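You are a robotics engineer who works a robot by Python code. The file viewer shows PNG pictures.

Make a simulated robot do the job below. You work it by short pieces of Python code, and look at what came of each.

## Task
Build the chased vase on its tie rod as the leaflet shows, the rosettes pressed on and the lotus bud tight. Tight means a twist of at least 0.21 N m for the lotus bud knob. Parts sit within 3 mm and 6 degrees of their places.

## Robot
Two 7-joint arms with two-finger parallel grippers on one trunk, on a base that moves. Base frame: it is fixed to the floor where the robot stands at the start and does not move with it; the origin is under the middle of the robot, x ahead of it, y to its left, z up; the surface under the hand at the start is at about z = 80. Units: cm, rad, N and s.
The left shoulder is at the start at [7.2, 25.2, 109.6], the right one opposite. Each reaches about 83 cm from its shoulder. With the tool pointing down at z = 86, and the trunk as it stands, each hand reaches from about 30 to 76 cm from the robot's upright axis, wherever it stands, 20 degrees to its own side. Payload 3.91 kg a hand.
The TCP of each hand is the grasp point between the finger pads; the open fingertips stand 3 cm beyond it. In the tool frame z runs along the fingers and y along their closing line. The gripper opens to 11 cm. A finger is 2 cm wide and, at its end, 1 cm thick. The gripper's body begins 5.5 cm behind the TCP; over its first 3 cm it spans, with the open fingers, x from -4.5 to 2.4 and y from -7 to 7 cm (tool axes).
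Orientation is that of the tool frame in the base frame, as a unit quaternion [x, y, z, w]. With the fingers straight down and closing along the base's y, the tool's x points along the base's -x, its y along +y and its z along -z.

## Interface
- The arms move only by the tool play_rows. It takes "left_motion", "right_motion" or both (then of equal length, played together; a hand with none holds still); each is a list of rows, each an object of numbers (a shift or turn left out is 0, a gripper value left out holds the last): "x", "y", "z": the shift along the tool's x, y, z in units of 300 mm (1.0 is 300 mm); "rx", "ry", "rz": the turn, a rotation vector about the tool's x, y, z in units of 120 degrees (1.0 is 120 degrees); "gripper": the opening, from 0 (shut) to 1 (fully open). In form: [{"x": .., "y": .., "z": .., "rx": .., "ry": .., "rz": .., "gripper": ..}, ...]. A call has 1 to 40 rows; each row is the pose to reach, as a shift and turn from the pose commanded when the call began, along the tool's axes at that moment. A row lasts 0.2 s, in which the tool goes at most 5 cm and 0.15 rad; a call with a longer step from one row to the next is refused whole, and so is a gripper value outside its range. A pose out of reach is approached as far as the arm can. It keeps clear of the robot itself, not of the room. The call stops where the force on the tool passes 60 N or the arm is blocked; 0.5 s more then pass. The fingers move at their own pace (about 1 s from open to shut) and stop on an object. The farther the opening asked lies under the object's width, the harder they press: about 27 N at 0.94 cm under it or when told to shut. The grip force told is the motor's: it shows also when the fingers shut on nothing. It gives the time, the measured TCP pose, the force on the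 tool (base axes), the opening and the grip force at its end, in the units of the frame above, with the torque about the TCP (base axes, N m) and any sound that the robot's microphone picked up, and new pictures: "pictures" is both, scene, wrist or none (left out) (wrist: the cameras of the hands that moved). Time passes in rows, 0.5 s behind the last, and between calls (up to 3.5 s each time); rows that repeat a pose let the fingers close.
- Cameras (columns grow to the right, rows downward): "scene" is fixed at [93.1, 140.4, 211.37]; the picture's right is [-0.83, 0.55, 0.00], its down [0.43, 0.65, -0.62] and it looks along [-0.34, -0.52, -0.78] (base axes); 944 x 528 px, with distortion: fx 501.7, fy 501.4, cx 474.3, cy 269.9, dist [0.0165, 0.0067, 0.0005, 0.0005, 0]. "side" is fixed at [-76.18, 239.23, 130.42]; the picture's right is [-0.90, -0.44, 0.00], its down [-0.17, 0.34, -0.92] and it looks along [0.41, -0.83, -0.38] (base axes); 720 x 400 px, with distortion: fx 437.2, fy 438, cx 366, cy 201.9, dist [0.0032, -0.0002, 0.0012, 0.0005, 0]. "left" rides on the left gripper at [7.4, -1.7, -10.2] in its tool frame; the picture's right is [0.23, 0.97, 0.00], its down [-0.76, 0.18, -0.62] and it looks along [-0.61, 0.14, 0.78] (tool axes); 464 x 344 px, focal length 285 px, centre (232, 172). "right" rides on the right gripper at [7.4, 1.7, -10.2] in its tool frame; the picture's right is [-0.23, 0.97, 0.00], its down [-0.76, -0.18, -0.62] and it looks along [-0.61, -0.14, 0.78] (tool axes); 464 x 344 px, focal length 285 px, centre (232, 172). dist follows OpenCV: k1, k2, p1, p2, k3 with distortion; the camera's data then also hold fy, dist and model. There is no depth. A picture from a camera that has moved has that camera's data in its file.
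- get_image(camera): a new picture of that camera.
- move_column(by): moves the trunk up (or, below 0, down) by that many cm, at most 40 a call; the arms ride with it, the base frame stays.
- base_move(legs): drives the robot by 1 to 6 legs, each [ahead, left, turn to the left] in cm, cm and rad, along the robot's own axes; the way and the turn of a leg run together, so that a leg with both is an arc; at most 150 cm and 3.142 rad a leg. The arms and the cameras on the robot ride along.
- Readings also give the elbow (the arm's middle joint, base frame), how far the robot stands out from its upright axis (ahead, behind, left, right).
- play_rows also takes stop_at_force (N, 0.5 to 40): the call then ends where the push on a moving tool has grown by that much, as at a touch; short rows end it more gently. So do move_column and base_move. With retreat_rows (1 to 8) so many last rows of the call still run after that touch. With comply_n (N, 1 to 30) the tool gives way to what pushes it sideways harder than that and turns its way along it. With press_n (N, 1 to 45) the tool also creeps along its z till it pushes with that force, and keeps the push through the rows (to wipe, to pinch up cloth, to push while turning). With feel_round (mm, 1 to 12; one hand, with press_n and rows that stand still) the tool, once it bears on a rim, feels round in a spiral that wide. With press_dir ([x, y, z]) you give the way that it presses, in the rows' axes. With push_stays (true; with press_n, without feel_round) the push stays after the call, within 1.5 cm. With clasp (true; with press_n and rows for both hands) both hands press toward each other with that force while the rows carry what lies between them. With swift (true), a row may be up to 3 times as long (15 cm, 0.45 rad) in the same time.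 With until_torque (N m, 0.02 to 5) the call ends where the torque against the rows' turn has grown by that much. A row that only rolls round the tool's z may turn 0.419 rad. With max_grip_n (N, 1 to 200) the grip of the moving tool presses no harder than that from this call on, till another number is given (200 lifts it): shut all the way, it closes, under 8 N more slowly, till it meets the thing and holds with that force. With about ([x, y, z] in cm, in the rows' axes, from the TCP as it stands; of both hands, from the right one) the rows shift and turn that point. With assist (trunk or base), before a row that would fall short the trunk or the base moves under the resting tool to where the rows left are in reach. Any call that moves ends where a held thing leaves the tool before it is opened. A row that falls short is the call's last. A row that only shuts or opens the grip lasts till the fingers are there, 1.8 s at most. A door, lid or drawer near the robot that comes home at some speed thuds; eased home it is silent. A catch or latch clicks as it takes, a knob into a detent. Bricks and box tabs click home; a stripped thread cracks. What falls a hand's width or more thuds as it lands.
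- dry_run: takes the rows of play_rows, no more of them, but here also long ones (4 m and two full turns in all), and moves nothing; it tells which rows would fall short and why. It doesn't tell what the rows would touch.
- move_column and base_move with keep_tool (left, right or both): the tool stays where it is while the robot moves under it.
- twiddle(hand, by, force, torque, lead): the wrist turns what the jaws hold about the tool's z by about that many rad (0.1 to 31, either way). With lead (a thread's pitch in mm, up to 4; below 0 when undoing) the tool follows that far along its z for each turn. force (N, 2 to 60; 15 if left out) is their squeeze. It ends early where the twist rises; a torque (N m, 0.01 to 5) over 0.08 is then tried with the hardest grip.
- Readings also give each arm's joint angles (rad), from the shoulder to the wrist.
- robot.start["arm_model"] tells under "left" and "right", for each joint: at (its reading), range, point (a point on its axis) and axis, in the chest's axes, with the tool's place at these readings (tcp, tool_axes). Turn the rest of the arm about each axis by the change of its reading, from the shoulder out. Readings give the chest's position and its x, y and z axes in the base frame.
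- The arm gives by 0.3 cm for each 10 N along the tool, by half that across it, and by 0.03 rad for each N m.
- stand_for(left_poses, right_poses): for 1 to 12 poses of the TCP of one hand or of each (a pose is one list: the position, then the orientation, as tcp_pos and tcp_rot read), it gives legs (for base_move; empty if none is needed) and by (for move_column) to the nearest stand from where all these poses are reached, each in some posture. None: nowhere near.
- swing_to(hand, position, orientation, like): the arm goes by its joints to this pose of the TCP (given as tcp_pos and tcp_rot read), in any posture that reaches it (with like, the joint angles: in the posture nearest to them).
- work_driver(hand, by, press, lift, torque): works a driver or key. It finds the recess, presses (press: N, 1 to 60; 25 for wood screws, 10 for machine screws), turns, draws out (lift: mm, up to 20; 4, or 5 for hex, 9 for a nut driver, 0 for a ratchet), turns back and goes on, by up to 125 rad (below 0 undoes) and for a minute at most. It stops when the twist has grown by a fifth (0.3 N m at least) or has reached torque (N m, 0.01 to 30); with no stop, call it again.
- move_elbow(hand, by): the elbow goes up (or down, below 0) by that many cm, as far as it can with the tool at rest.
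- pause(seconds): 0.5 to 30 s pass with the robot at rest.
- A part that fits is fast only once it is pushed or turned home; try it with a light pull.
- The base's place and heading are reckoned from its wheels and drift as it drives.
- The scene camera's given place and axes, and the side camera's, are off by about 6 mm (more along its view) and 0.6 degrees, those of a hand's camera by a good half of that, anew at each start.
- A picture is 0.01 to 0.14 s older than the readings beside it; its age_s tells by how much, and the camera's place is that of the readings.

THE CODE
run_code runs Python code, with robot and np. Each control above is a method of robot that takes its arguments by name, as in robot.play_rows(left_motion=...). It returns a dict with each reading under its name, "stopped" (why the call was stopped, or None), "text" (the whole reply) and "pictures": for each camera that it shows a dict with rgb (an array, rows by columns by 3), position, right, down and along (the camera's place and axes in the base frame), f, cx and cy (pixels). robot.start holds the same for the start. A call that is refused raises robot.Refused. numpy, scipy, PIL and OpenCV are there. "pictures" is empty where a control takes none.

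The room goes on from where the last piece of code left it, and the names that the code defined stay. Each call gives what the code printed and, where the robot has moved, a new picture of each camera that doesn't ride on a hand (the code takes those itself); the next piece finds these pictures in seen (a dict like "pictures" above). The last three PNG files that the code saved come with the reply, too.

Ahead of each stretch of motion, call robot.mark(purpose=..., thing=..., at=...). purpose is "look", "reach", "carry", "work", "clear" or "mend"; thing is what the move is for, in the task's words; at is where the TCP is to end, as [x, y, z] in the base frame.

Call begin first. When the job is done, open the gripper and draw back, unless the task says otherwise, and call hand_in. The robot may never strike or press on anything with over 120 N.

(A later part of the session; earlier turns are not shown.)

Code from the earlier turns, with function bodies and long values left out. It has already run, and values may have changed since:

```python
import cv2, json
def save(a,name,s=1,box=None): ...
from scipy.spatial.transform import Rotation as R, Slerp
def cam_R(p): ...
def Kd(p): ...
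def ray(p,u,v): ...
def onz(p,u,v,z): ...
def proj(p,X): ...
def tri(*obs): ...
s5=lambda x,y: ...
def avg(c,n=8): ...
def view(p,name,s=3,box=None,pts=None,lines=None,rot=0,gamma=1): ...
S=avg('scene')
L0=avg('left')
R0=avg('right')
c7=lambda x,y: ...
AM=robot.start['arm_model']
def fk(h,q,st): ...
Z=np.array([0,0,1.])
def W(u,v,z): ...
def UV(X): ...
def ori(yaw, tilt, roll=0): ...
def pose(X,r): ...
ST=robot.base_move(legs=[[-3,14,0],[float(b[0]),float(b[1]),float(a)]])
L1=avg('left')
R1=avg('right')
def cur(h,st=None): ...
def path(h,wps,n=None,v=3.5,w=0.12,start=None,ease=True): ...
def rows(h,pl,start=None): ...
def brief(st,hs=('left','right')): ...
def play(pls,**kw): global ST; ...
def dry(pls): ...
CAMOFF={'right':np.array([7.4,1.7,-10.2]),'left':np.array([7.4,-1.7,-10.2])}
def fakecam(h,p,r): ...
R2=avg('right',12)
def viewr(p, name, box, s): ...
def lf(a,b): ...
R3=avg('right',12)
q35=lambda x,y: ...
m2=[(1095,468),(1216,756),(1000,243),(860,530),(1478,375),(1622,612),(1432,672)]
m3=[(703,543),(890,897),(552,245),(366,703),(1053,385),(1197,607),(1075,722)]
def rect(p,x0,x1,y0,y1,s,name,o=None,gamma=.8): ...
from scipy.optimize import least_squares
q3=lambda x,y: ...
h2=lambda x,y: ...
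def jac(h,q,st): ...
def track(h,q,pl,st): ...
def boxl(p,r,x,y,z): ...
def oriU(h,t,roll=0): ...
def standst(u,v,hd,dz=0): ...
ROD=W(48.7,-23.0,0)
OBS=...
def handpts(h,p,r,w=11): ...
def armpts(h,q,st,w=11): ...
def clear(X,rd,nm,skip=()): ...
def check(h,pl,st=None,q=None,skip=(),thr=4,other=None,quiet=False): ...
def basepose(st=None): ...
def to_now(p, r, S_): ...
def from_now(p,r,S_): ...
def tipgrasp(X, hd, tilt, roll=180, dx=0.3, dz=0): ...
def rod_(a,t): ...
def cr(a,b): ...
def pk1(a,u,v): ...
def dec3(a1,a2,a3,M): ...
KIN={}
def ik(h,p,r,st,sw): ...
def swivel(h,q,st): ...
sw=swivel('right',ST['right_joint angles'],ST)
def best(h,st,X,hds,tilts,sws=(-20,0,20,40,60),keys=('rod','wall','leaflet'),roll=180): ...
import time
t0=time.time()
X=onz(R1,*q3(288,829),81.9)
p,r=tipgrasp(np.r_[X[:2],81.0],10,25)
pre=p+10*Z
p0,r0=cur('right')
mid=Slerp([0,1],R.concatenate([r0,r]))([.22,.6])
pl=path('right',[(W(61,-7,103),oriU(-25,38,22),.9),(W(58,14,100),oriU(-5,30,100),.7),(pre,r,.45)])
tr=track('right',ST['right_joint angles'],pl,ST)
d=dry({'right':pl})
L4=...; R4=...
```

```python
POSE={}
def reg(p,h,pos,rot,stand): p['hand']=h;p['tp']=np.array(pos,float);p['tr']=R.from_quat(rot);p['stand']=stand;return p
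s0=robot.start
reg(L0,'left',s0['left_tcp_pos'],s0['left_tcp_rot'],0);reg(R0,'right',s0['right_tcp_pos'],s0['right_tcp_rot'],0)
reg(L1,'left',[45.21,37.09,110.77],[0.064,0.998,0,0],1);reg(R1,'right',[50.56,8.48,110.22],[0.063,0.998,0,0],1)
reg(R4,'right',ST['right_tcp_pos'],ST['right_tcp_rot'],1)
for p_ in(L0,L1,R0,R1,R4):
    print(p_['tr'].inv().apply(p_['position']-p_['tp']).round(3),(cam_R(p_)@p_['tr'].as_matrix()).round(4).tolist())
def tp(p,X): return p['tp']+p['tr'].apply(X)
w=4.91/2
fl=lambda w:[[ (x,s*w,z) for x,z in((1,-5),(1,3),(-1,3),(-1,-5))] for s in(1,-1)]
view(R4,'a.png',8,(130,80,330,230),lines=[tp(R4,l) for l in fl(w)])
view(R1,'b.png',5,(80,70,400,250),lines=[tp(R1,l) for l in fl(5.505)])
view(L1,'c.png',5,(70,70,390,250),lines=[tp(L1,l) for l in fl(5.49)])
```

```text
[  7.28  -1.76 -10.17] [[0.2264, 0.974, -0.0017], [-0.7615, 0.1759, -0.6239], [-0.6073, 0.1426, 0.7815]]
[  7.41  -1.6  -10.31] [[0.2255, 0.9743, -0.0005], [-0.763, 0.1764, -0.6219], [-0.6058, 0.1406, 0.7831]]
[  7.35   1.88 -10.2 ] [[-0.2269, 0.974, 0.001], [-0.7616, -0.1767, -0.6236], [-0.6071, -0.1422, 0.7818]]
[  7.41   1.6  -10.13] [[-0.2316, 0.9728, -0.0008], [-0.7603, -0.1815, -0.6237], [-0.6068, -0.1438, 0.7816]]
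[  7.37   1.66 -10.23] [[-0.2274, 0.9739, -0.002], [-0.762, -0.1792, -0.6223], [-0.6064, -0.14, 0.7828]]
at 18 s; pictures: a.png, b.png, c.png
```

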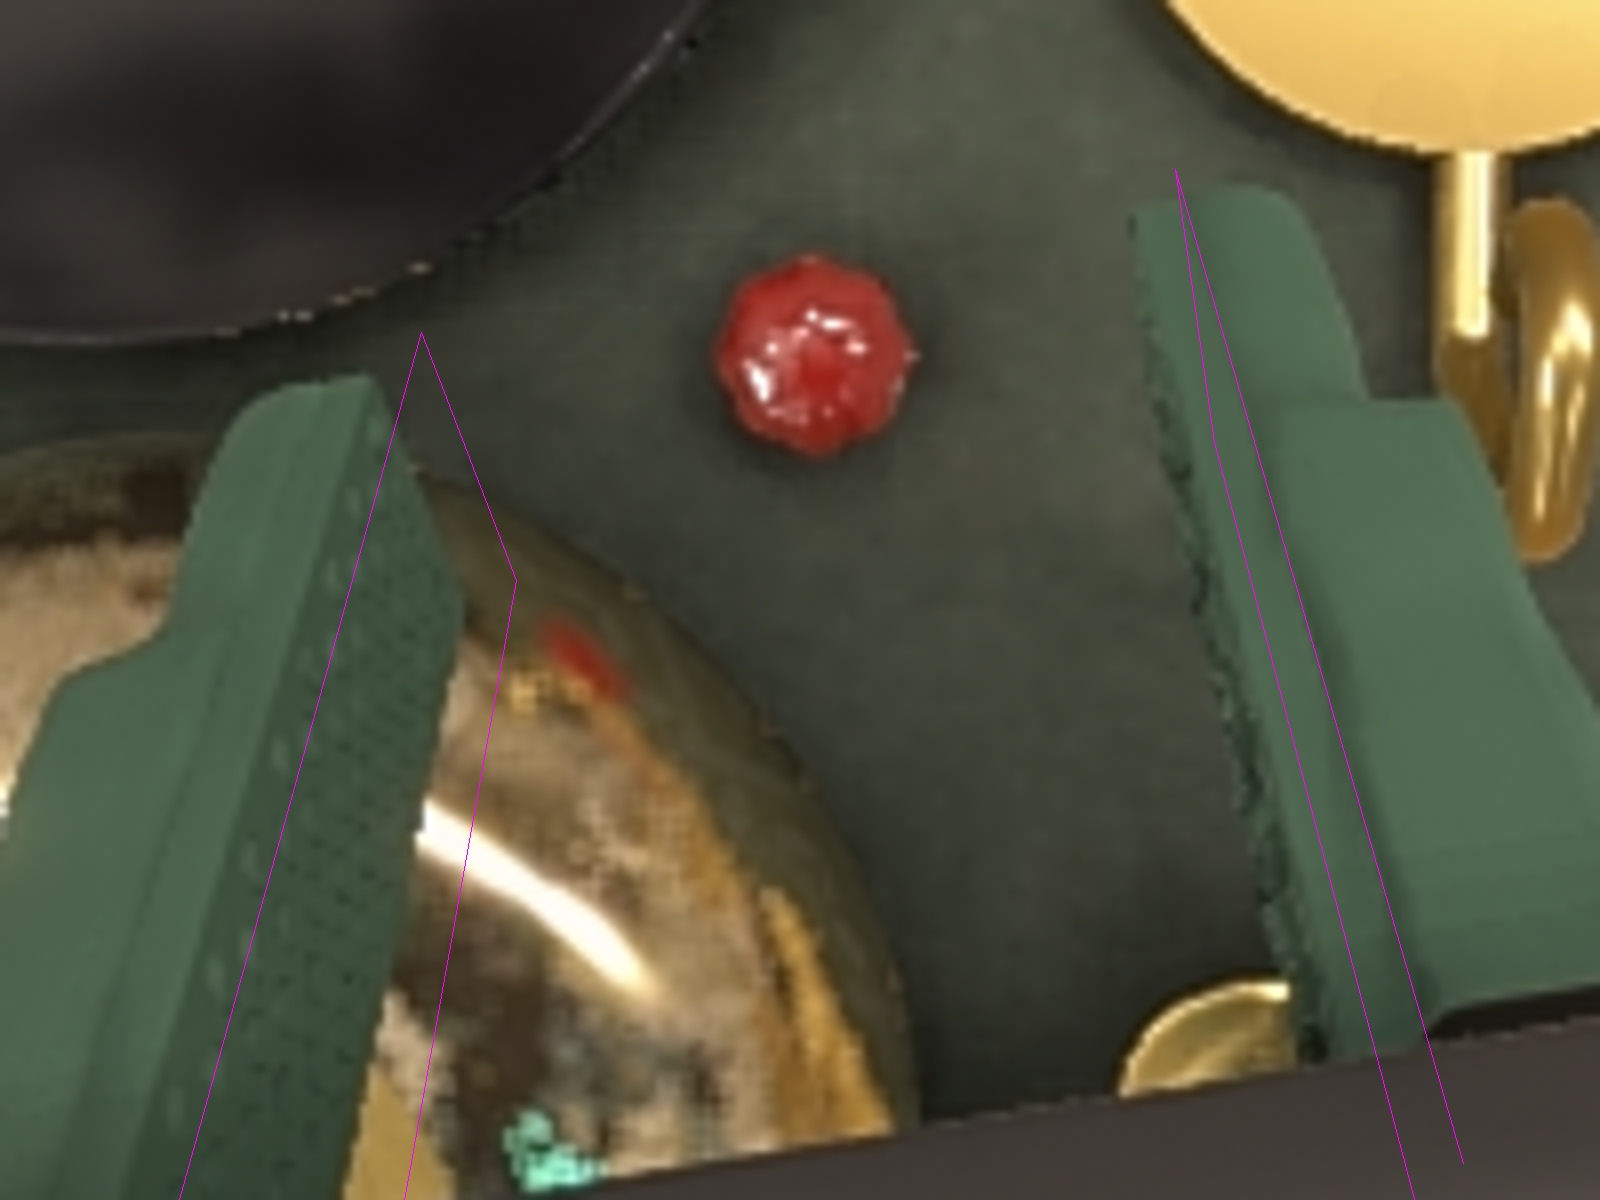

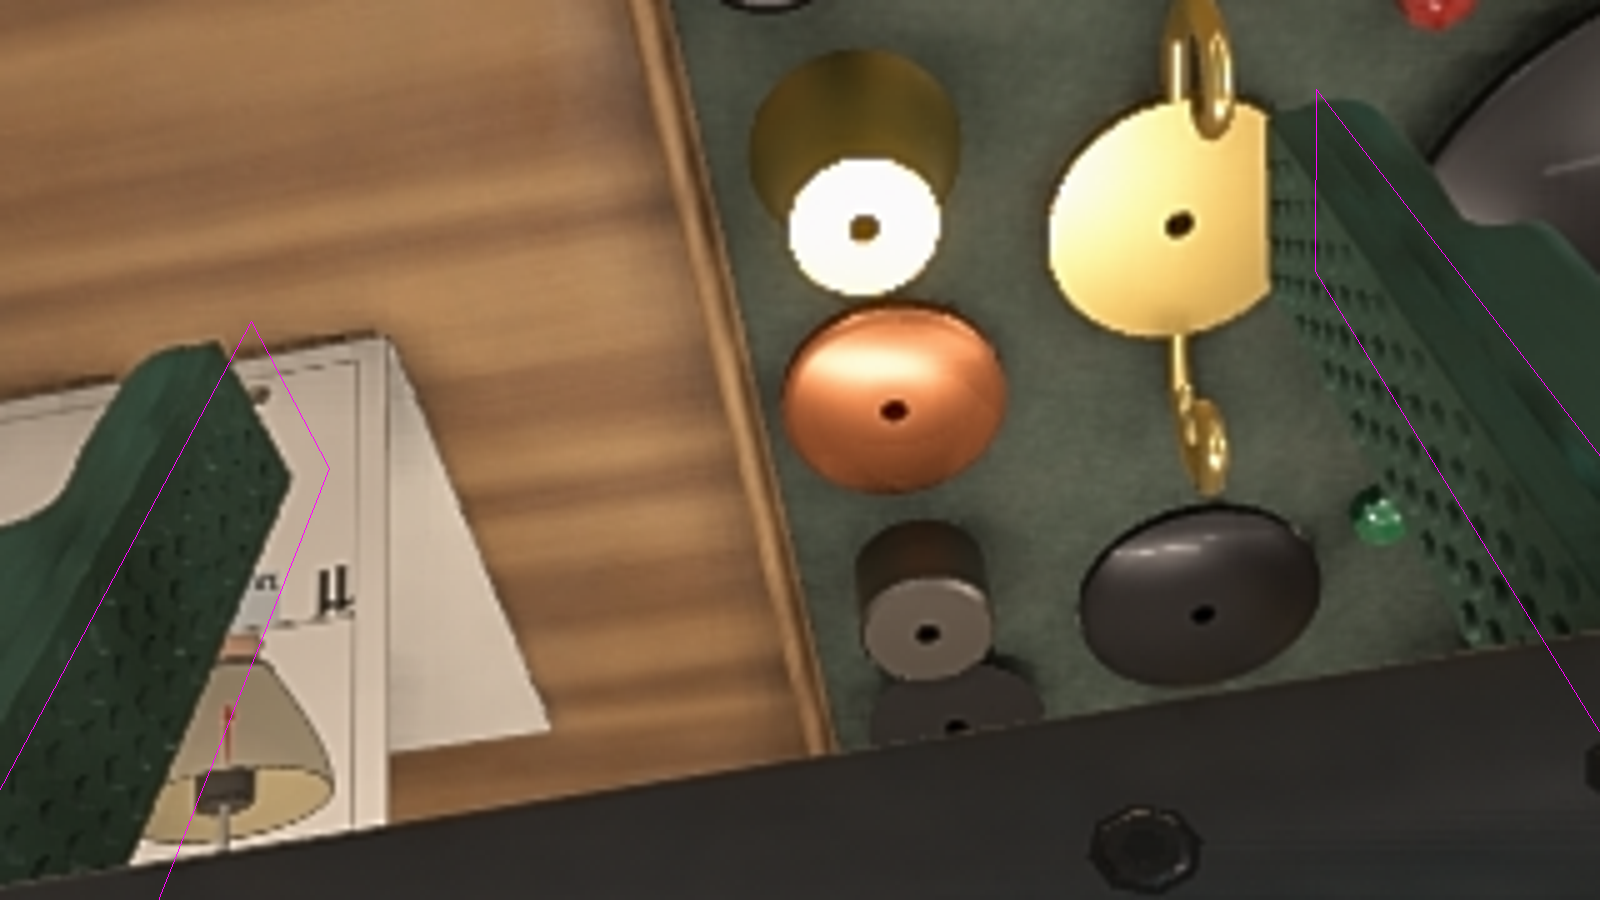

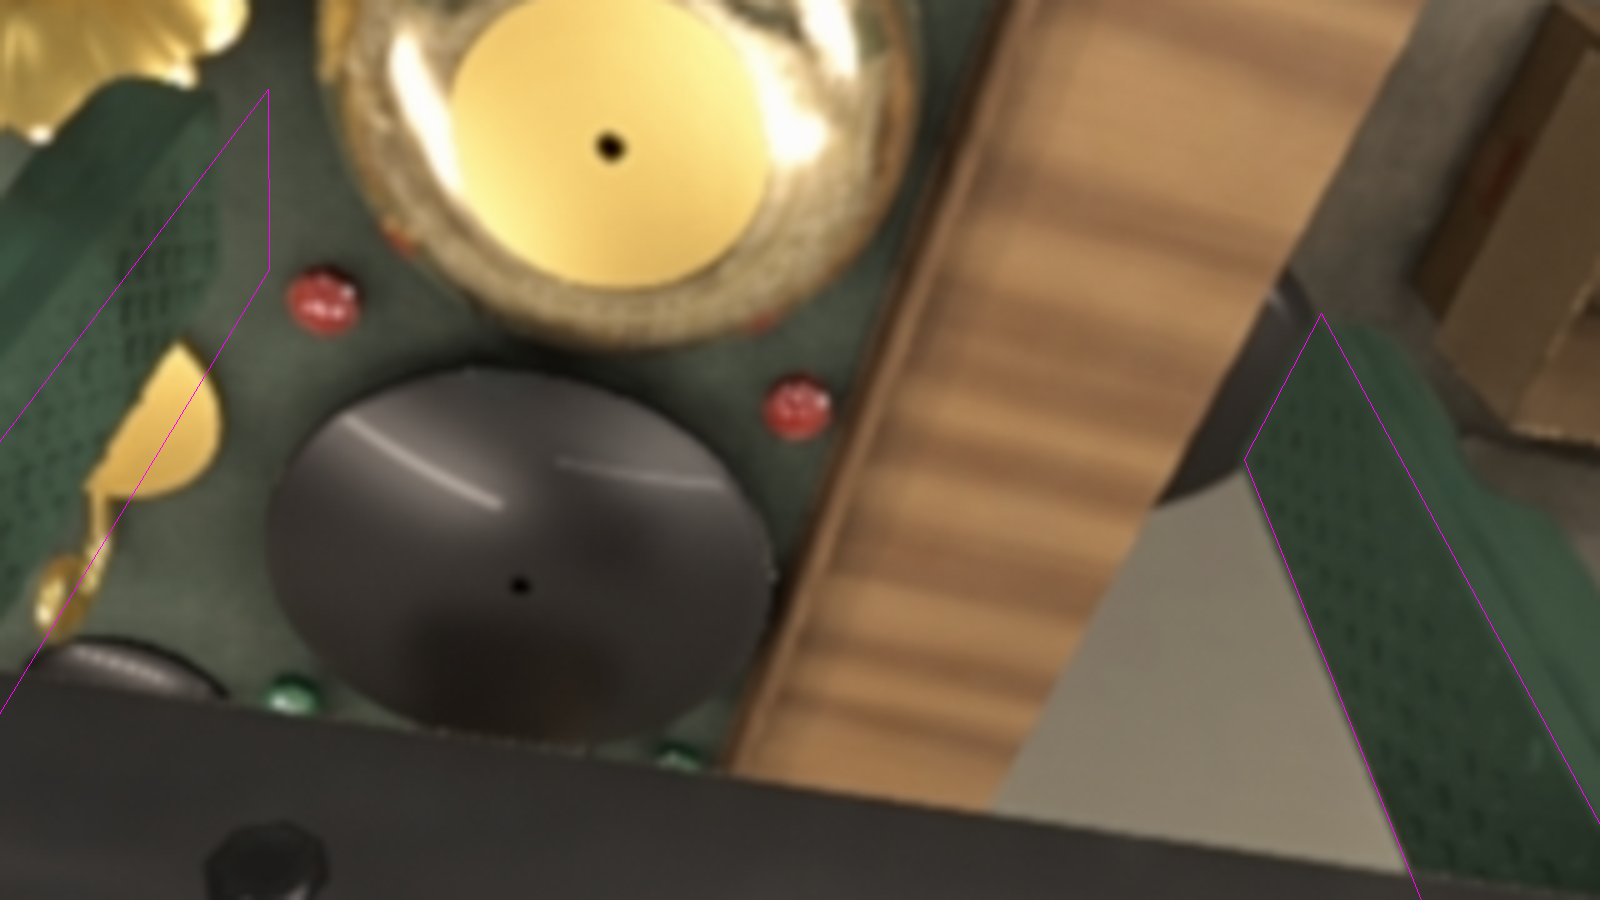

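```python
np.set_printoptions(precision=3,suppress=True,linewidth=170)
for a,b in((L0,R0),(L1,R1)): print(cam_R(a)@(b['position']-a['position']),R.from_matrix(cam_R(a)@cam_R(b).T).as_rotvec()*1000)
print(L1['position'],L4['position'],L1['along'],L4['along'],ST['left_tcp_pos'])
NOM={}
for h,s in(('left',1),('right',-1)):
    c=np.array([7.38,-1.72*s,-10.2]);M=np.array([[0.2265*s,0.974,0],[-0.7618,0.1772*s,-0.6232],[-0.607,0.1412*s,0.782]]);NOM[h]=(c,R.from_matrix(M).as_matrix())
for p_ in(R2,R3): p_['hand']='right';p_['stand']=1
def toolof(p):
    c,M=NOM[p['hand']];Rt=cam_R(p).T@M;Rt=R.from_matrix(Rt);return p['position']-Rt.apply(c),Rt
for p_,cmd in((R4,(pre,oriU(10,25,180))),(R3,(W(53,-9.5,104)-ori(-46,44).apply(CAMOFF['right']),ori(-46,44))),(R2,(W(44,-7,105)-ori(-17,47).apply(CAMOFF['right']),ori(-17,47)))):
    t,rr=toolof(p_);print(t,cmd[0],(cmd[1].inv()*rr).as_rotvec())
for p_ in(L0,R0,L1,R1): print(toolof(p_)[0],p_['tp'])
def blob(p,u,v,rad=5,dark=True):
    a=np.asarray(p['rgb'],float).mean(2)
    for _ in range(3):
        i,j=int(round(v)),int(round(u));yy,xx=np.mgrid[max(i-rad-2,0):i+rad+3,max(j-rad-2,0):j+rad+3];s=a[yy,xx];d=np.hypot(xx-u,yy-v)
        ring=(d>rad)&(d<=rad+2);A=np.c_[np.ones(ring.sum()),xx[ring]-u,yy[ring]-v];cf=np.linalg.lstsq(A,s[ring],rcond=None)[0];bg=cf[0]+cf[1]*(xx-u)+cf[2]*(yy-v)
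        w=(bg-s)/bg*(1 if dark else -1)*(d<=rad);w=np.clip((w/w.max()-.25)*2,0,1);u,v=(w*xx).sum()/w.sum(),(w*yy).sum()/w.sum()
    return u,v
v3=lambda x,y:(x/3-.5,y/3-.5)
OB=[] # (pic,name,u,v,sigma)
def addb(p,nm,uv,rad=5,sg=.4):
    b=blob(p,*uv,rad);OB.append((p,nm,*b,sg));return b
def addm(p,nm,uv,sg=.8): OB.append((p,nm,*uv,sg))
addb(L0,'wash',h2(292,295));addb(L0,'handle',h2(376,415),4);addb(L0,'dish',h2(421,269));addb(L0,'dome',h2(594,378));addb(L0,'neck',h2(278,392),4)
addb(R0,'wash',h2(763,169));addb(R0,'handle',h2(858,292),4)
addb(L1,'bigblk',q3(870,470),4);addb(L1,'neck',q3(1369,638));addb(L1,'dome',q3(816,733));addb(L1,'dish',q3(1172,910),6);addm(L1,'wash',q3(1381,824),1.5)
addb(R1,'bigblk',q3(140,663));addb(R1,'neck',q3(633,685));addb(R1,'wash',q3(691,869),6);addb(R1,'handle',q3(445,687));addb(R1,'cudome',q3(615,575),4);addb(R1,'cyl',q3(594,441),4);addb(R1,'blkdome',q3(430,453),4)
addm(R4,'bigblk',v3(388,25),.6);addb(R4,'handle',v3(949,146),8);addm(R4,'wash',v3(1324,542),.8)
for nm,xy in dict(wash=(916,220),neck=(768,223),cudome=(613,326),cyl=(445,335),handle=(758,425),bigblk=(757,646),dome=(1132,487),dish=(1079,308)).items(): addb(S,nm,c7(*xy),2,.3)
for p_,nm,uv in[(L0,'r2',h2(466,395)),(L1,'r2',q3(988,640)),(R1,'r2',q3(288,829)),(R4,'r2',v3(696,373)),(S,'r2',c7(912,489)),(L0,'r3',h2(605,437)),(L1,'r3',q3(703,577)),(R4,'r3',v3(201,386)),(S,'r3',c7(1001,718)),
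   (R0,'lfBL',h2(546,298)),(R1,'lfBL',q3(922,620))]: addm(p_,nm,uv,1)
for i,(a,b) in enumerate(zip(m2,m3)): addm(R2,'g%d'%i,q35(*a));addm(R3,'g%d'%i,q35(*b))
cb=lambda box,s,x,y:(box[0]+x/s-.5,box[1]+y/s-.5)
FO=[('right',(1,-4.91/2),cb((130,80),8,370,373)),('right',(-1,-4.91/2),cb((130,80),8,463,600)),('right',(1,4.91/2),cb((130,80),8,1131,212)),
    ('right',(1,-5.505),cb((80,70),5,218,340)),('right',(-1,-5.505),cb((80,70),5,291,477)),('right',(1,5.505),cb((80,70),5,1267,116)),('right',(-1,5.505),cb((80,70),5,1271,287)),
    ('left',(1,-5.49),cb((70,70),5,217,95)),('left',(-1,-5.49),cb((70,70),5,217,268)),('left',(1,5.49),cb((70,70),5,1312,325)),('left',(-1,5.49),cb((70,70),5,1245,462))]
BO={'right':[blob(R1,*q3(x,y),13) for x,y in()],}
BOLT={'right':[v3(72,843),v3(296,811),v3(927,719),v3(1231,674)],'left':[q3(1358,342),q3(1022,298),q3(328,209),q3(88,179)]}
S['stand']=0;S['hand']='scene'
CAL={'left':np.zeros(6),'right':np.zeros(6),'scene':np.zeros(6)};DRIFT={0:np.zeros(3),1:np.zeros(3)};REF=1
def corr(p,CAL=None,DR=None):
    CAL=CAL or globals()['CAL'];DR=DR or DRIFT
    c=CAL[p['hand']];M=cam_R(p);q=dict(p);pos=p['position']+M.T@c[:3];M=R.from_rotvec(c[3:]).as_matrix()@M
    if p['hand']!='scene' and p['stand']!=REF:
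        d=DR[p['stand']];Rz=R.from_euler('z',d[2]).as_matrix();pos=Rz@pos+[d[0],d[1],0];M=M@Rz.T
    q['position']=pos;q['right'],q['down'],q['along']=M;return q
def toolcam(h,CAL=None):
    c,M=NOM[h];return corr(dict(position=c,right=M[0],down=M[1],along=M[2],f=285.4,cx=232.,cy=172.,hand=h,stand=REF),CAL)
def pj(p,X):
    if 'dist' in p: u=proj(p,X)[0]
    else: c=cam_R(p)@(X-p['position']);u=np.array([p['cx']+p['f']*c[0]/c[2],p['cy']+p['f']*c[1]/c[2]])
    return u
PP=np.array([-.5,-.5])
def BA(verbose=True):
    global CAL,DRIFT,LM
    from collections import Counter
    cnt=Counter(o[1] for o in OB);names=[n for n in cnt if cnt[n]>1];obs=[o for o in OB if cnt[o[1]]>1];sts=sorted({o[0]['stand'] for o in obs if o[0]['hand']!='scene'}-{REF})
    X0=[tri(*[(corr(o[0]),o[2],o[3]) for o in obs if o[1]==n])[0] for n in names]
    def un(x):
        C={'left':x[:6],'right':x[6:12],'scene':x[12:18]};D={s:x[24+3*i:27+3*i] for i,s in enumerate(sts)};k=24+3*len(sts)
        return C,D,x[18:24],dict(zip(names,x[k:].reshape(-1,3)))
    def f(x):
        C,D,g,Lm=un(x);res=[];cc={}
        for p,n,u,v,sg in obs:
            if id(p) not in cc:cc[id(p)]=corr(p,C,D or {0:0})
            res+=list((pj(cc[id(p)],Lm[n])-(u,v))/sg)
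        tc={h:toolcam(h,C) for h in('left','right')}
        for h,(sx,y),uv in FO: res+=list((pj(tc[h],np.array([sx*g[0],y,g[1]]))-uv)/.8)
        for h in tc:
            for y,uv in zip((-g[4],-g[5],g[5],g[4]),BOLT[h]): res+=list((pj(tc[h],np.array([g[2],y,g[3]]))-uv)/.8)
        res+=[(g[0]-.95)/.1,(g[1]-3)/.05,(g[2]-2.4)/.1]
        for h in('left','right'): res+=list(C[h][:3]/.3)+list(C[h][3:]/.006)
        res+=list(C['scene'][:3]/1.)+list(C['scene'][3:]/.012)
        for s in sts: res+=list((D[s]-0)/[1.5,1.5,.02])
        return np.array(res)
    x0=np.r_[CAL['left'],CAL['right'],CAL['scene'],.95,3,2.4,-6.5,5,2,np.ravel([DRIFT.get(s,np.zeros(3)) for s in sts]),np.ravel(X0)]
    s=least_squares(f,x0,x_scale='jac');CAL,D,g,LM=un(s.x);DRIFT.update(D);sd=np.sqrt(np.diag(np.linalg.inv(s.jac.T@s.jac)))
    if verbose:
        print('rms',np.sqrt(np.mean(s.fun**2)),CAL,D,g,'\nsd',sd[:12]);rr=s.fun[:2*len(obs)].reshape(-1,2)
        print([(o[0]['hand'],o[1],e.round(1)) for o,e in zip(obs,rr) if np.abs(e).max()>2]);print(s.fun[2*len(obs):2*len(obs)+2*len(FO)+16].round(1))
BA()
for n in LM: print(n,UV(LM[n]))
```

```text
[-25.752   2.153   2.633] [   0.256 -286.941  358.539]
[-25.896   2.055   2.549] [  -2.561 -285.751  359.502]
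[ 37.66  36.45 121.08] [ 37.65  36.44 121.08] [ 0.619  0.062 -0.783] [ 0.619  0.062 -0.783] [45.21, 37.08, 110.77]
[60.929 23.494 94.024] [61.108 23.431 94.142] [-0.002  0.004  0.   ]
[ 57.861 -28.621 101.827] [ 57.974 -28.578 101.803] [ 0.003 -0.002  0.006]
[ 53.509 -19.984 103.319] [ 53.604 -19.743 103.456] [-0.001  0.004  0.004]
[ 32.635  16.458 110.896] [ 32.53  16.48 110.92]
[ 41.698 -11.338 110.13 ] [ 41.67 -11.48 110.13]
[ 45.183  37.209 110.867] [ 45.21  37.09 110.77]
[ 50.51    8.334 110.155] [ 50.56   8.48 110.22]
rms 0.45822806981112874 {'left': array([ 0.187, -0.099,  0.486,  0.   , -0.011, -0.005]), 'right': array([ 0.196, -0.122, -0.021, -0.003, -0.005, -0.002]), 'scene': array([ 0.178, -0.008,  0.544, -0.005, -0.006,  0.001])} {0: array([ 0.022,  0.05 , -0.001])} [ 0.927  2.979  2.345 -6.302  4.447  2.446] 
sd [0.023 0.043 0.05  0.002 0.001 0.001 0.026 0.044 0.05  0.002 0.001 0.001]
[]
[ 1.1 -0.   0.7  0.2 -0.6  0.2 -0.8  0.1 -0.5 -0.3  0.4  0.1 -0.1 -1.2  0.1  0.   1.1  0.4  0.4 -0.2 -1.2  0.5 -0.8 -0.4  0.9 -0.3  0.2  0.1 -0.7  0.4 -0.2  0.3 -0.2
 -0.   0.6 -0.2 -0.7  0.2]
wash [51.717 16.844 81.515]
handle [62.754 27.478 81.276]
dish [45.714 25.872 80.878]
dome [47.652 42.222 85.042]
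neck [59.058 18.125 85.228]
bigblk [66.307 42.212 82.226]
cudome [67.798 18.099 81.367]
cyl [75.576 18.078 83.941]
r2 [56.948 34.495 81.178]
r3 [56.972 49.96  81.101]
lfBL [62.406  2.194 80.411]
g0 [ 71.616 -22.854  96.378]
g1 [ 67.489 -22.982  88.71 ]
g2 [ 74.943 -22.461 103.792]
g3 [ 71.434 -14.831  96.383]
g4 [ 71.11  -37.84   96.406]
g5 [ 67.069 -37.994  89.074]
g6 [ 66.952 -30.19   89.284]
at 18 s; pictures: none, as the robot has not moved
```

```python
np.set_printoptions(precision=2,suppress=True,linewidth=170)
EST={}
def fuse(h,pic=None,st=None):
    st=st or ST;p1,r1=np.array(st[h+'_tcp_pos'],float),R.from_quat(st[h+'_tcp_rot'])
    if pic is None: return p1,r1
    p2,r2=toolof(pic);return (p1+p2)/2,R.concatenate([r1,r2]).mean()
def cur(h,st=None):
    if st is None and h in EST and np.linalg.norm(EST[h][2]-ST[h+'_tcp_pos'])<.03: return EST[h][0].copy(),EST[h][1]
    return fuse(h,None,st)
def snap(h,n=6):
    p=avg(h,n);p['hand']=h;p['stand']=REF;t,r=fuse(h,p);EST[h]=(t,r,np.array(ST[h+'_tcp_pos']))
    c,M=NOM[h];p['position']=t+r.apply(c);p['right'],p['down'],p['along']=M@r.as_matrix().T;p['tp']=t;p['tr']=r;p['w']=ST[h+'_gripper_width']
    q=corr(p);q['raw']=p;return q
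def tipgrasp(X,hd,tilt,roll=180,dx=0.3,dz=0):
    r=oriU(hd,tilt,roll);sx=-1 if roll==180 else 1
    fw=W(np.cos(np.radians(hd)),np.sin(np.radians(hd)),0)
    return np.array(X)-fw*dx-r.apply([sx*.93,0,2.98])+dz*Z,r
def lowz(h):
    p,r=cur(h);return min((p+r.apply([s*.93,0,2.98]))[2] for s in(1,-1))
def colorblob(p,uv,col,rad=22):
    a=np.asarray(p['rgb'],float);i={'r':0,'g':1}[col];o=np.delete(a,i,2).max(2);m=(a[...,i]>o*(1.45 if col=='r' else 1.3)+8)
    yy,xx=np.mgrid[:a.shape[0],:a.shape[1]];m&=np.hypot(xx-uv[0],yy-uv[1])<rad
    n,lab,stt,cen=cv2.connectedComponentsWithStats(m.astype(np.uint8));k=1+stt[1:,4].argmax()
    hull=cv2.convexHull(np.argwhere(lab==k)[:,::-1].astype(np.int32));M=cv2.moments(hull)
    return (M['m10']/M['m00'],M['m01']/M['m00']),2*np.sqrt(M['m00']/np.pi)+1
A=snap('right');uv,dd=colorblob(A,v3(696,373),'r');X=onz(A,*uv,81.3);print(uv,dd,UV(X))
p,r=tipgrasp(np.r_[X[:2],81.3],10,25,dx=.25)
robot.mark(purpose="reach",thing="red rosette",at=list(p-.6*Z))
pl=path('right',[(p+3*Z,r,.33),(p,r,.33)],v=2.5);check('right',pl,thr=2)
play({'right':pl})
A=snap('right');uv,dd=colorblob(A,pj(A,X),'r',35);print(uv,dd,UV(onz(A,*uv,81.3)),lowz('right'))
view(A,'a.png',4,(100,40,380,260),pts=[X])
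```

```text
(231.13676148796498, 123.954412837345) 25.121991458915023 [56.94 34.53 81.3 ]
right n 6 err 0.01 0.000 q [ 1.78  0.11 -1.48  1.7  -2.31  1.59  1.4 ] margin 0.28 j6 dq 0.04 elb [ 46.   2. 100.] {'table': (1.9, 'finger', 5), 'dome': (-0.5, 'finger', 4)}
t 19.3 stopped: None
right pos [61.25 24.07 84.18] uv [56.2  34.24 84.18] F [-0.2, 0.7, 0.2] M [-0.03, 0.0, 0.0] w 3.61 g 0.0 elbow uv [46.76  2.29 99.74] q [1.799, 0.113, -1.492, 1.703, -2.293, 1.588, 1.415]
  > right joints allow a turn about the tool's z of: [2.094, -4.712]
(229.04288582903038, 142.3895582329317) 39.46432569254606 [56.82 34.44 81.3 ] 81.14172621720012
at 19 s; pictures: scene, side, a.png
```

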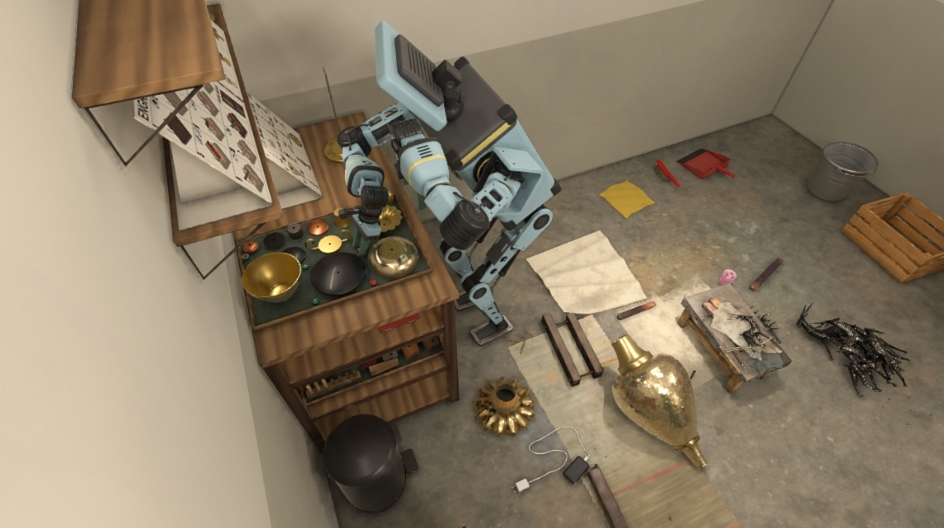

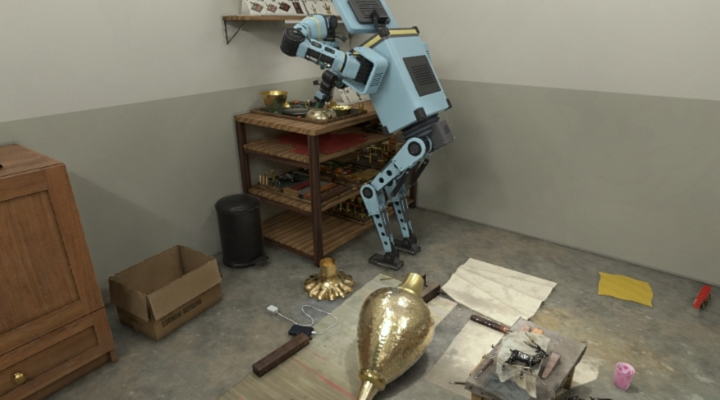

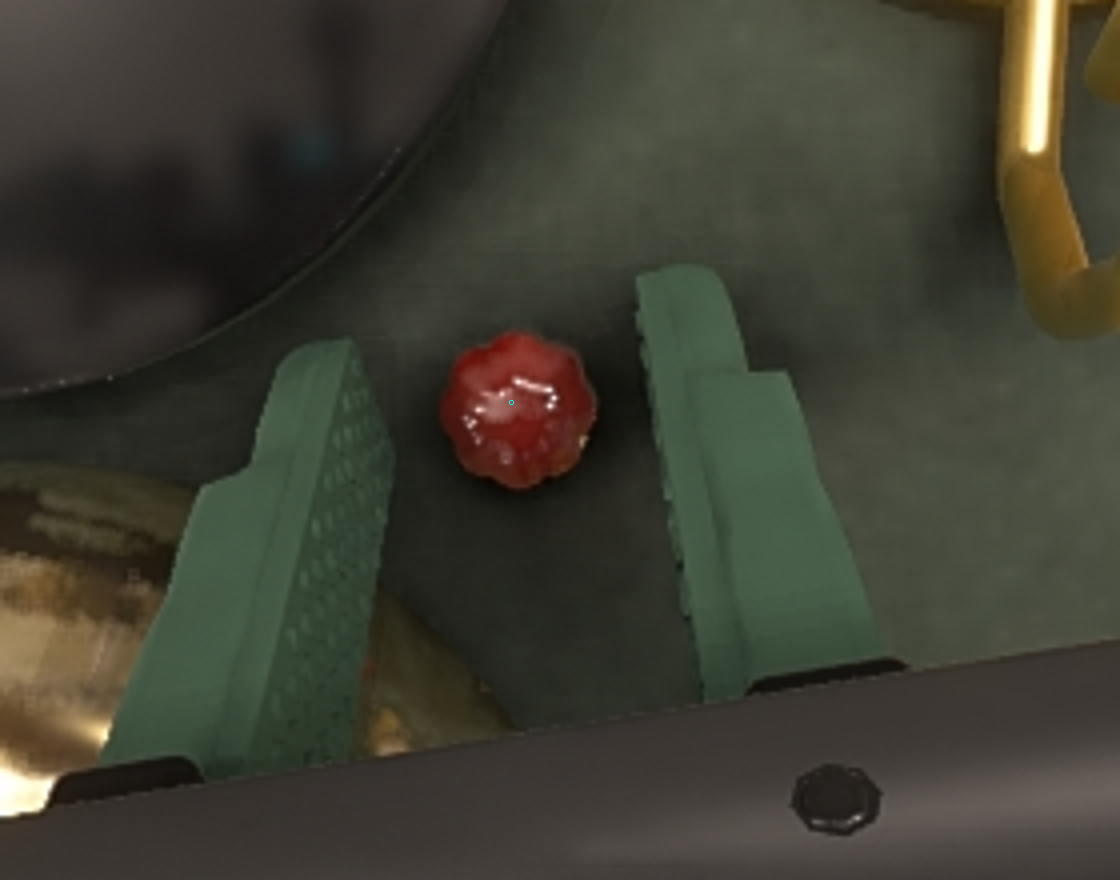

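```python
S5=avg('scene');S5['hand']='scene';S5['stand']=0;S5c=corr(S5)
view(S5c,'a.png',10,(290,180,410,280),pts=[LM['handle'],LM['cudome'],LM['neck'],LM['r2']])
view(corr(S),'b.png',10,(290,180,410,280),pts=[LM['handle'],LM['cudome'],LM['neck'],LM['r2']])
view(A,'c.png',3,pts=[LM['handle']])
print(pj(A,LM['handle']))
print('handle top',[UV(tri((corr(R4),*v3(975,370)),(corr(R1),*q3(424,765)))[0])])
print(UV(onz(A,*cb((100,40),4,1030,160),81)),UV(onz(corr(R4),*v3(940,362),81)))
```

```text
[371.91  12.92]
handle top [array([57.08, 27.43, 85.03])]
[59.81 27.87 81.  ] [57.04 27.52 81.  ]
at 19 s; pictures: a.png, b.png, c.png
```

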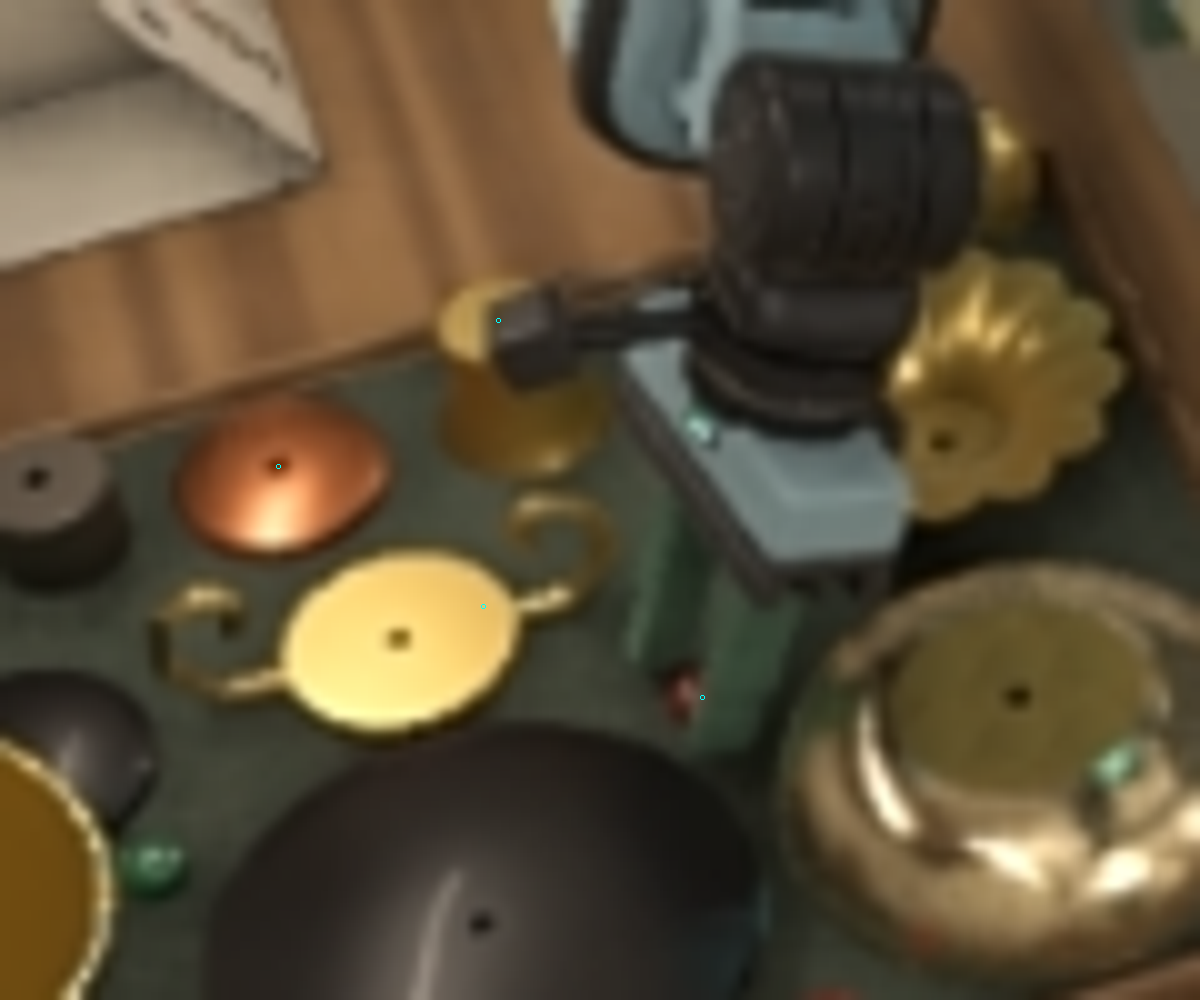

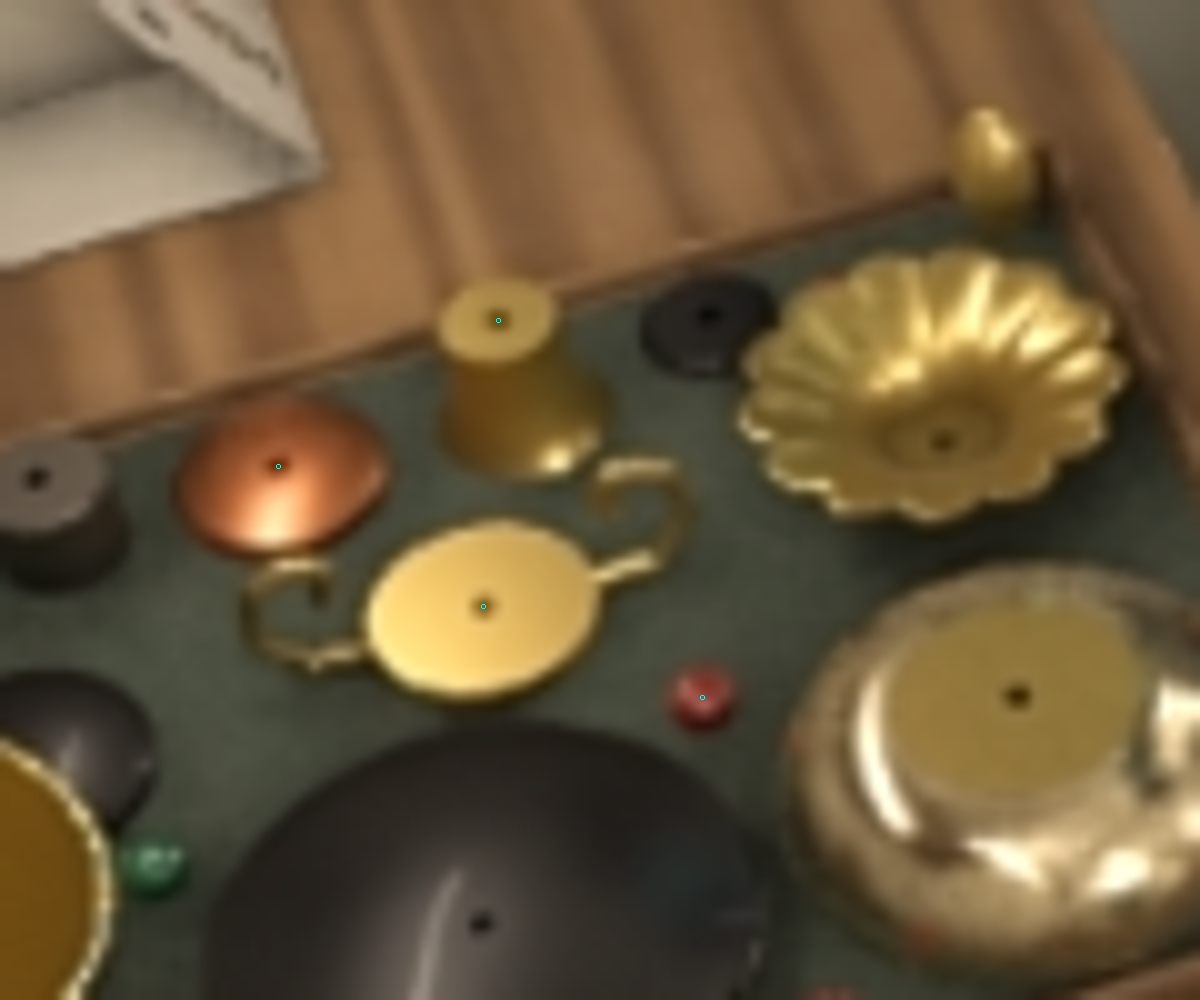

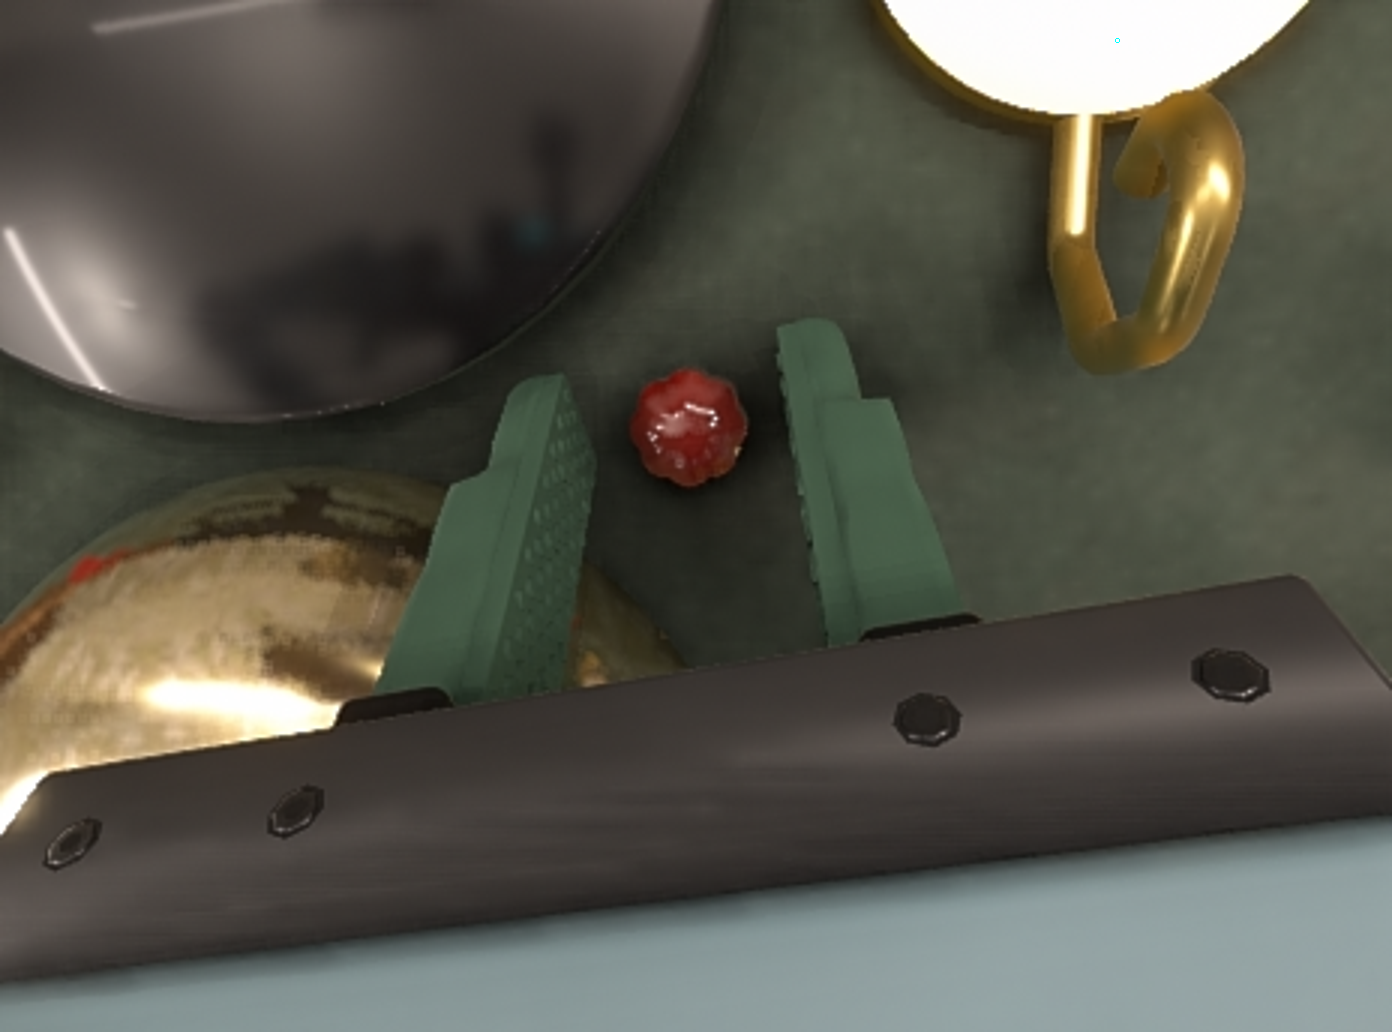

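```python
X=onz(corr(S5),*cb((290,180),10,399,638),81.28);print(UV(X))
OBS.update(handle=(65.7,27.7,3.6,81.4),h1=(60,27.7,1.8,85.6),h2=(71.4,27.7,1.8,85.6),bigblk=(66.3,42.2,8.6,82.3),dome=(47.65,42.2,8.3,85.1),dish=(45.7,25.9,7,85),neck=(59.05,18.1,2.7,85.3),wash=(51.7,16.8,2.2,81.6),cyl=(75.6,18.1,1.9,84.2))
def line(h,d,n,g=None):
    p,r=cur(h);return [(p+np.array(d)*(i+1)/n,r,g) for i in range(n)]
play({'right':line('right',-1.3*Z,8)},stop_at_force=2.5)
A=snap('right');print('low',lowz('right'))
```

```text
[65.8  27.79 81.28]
t 20.8 stopped: stopped in row 5 (right hand): the force on the tool changed by as much as was asked; the commanded pose now lies on the row's line, as far along as the tool got
right pos [61.25 24.21 83.93] uv [56.18 34.38 83.93] F [-0.7, 0.0, 0.6] M [0.0, 0.0, 0.02] w 3.6 g 0.1 elbow uv [46.77  2.5  99.7 ] q [1.794, 0.115, -1.496, 1.702, -2.299, 1.585, 1.415]
  > right joints allow a turn about the tool's z of: [2.094, -4.712]
  > stopped in row 5 (right hand): the force on the tool changed by as much as was asked; the commanded pose now lies on the row's line, as far along as the tool got
low 80.79880670172467
at 21 s; pictures: scene, side
```

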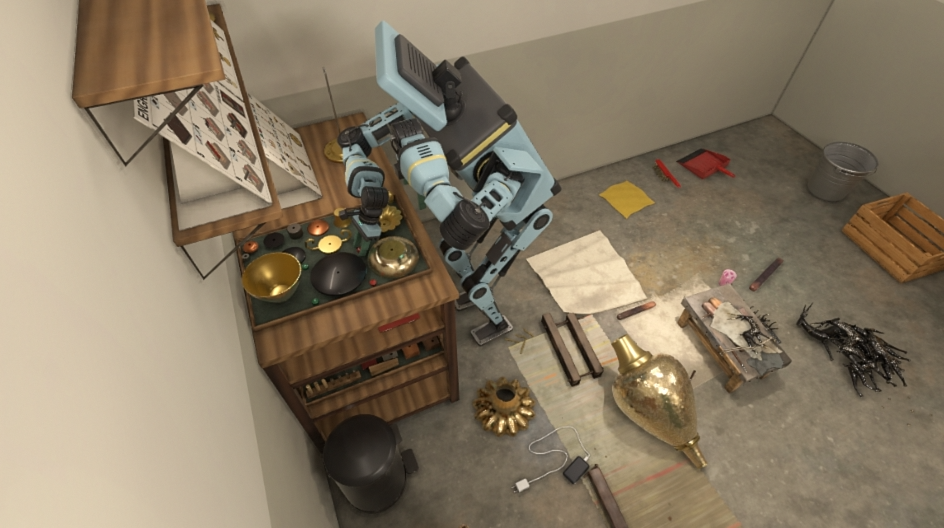

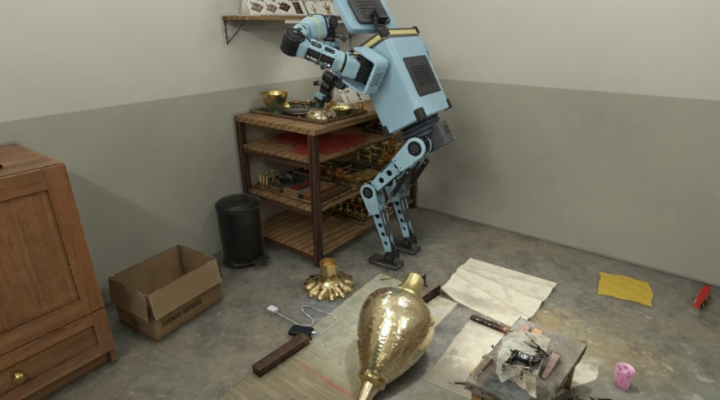

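```python
p,r=cur('right')
play({'right':[(p+.15*Z,r,.33),(p+.15*Z,r,0.0)]})
A=snap('right');print('low',lowz('right'))
uv,dd=colorblob(A,(229,143),'r',35);print(uv,dd)
view(A,'a.png',6,(150,70,320,220))
S5=avg('scene');S5['hand']='scene';S5['stand']=0;view(corr(S5),'b.png',12,(330,200,410,280))
```

```text
t 21.4 stopped: None
right pos [61.15 24.25 84.19] uv [56.07 34.4  84.19] F [-0.1, -0.1, 0.2] M [0.0, 0.03, -0.03] w 1.99 g 27.3 elbow uv [46.74  2.03 99.68] q [1.796, 0.115, -1.494, 1.703, -2.297, 1.587, 1.415]
  > right joints allow a turn about the tool's z of: [2.094, -4.712]
low 81.00005832692732
(227.67495395948436, 142.11049723756906) 38.18518717960671
at 21 s; pictures: scene, side, a.png, b.png
```

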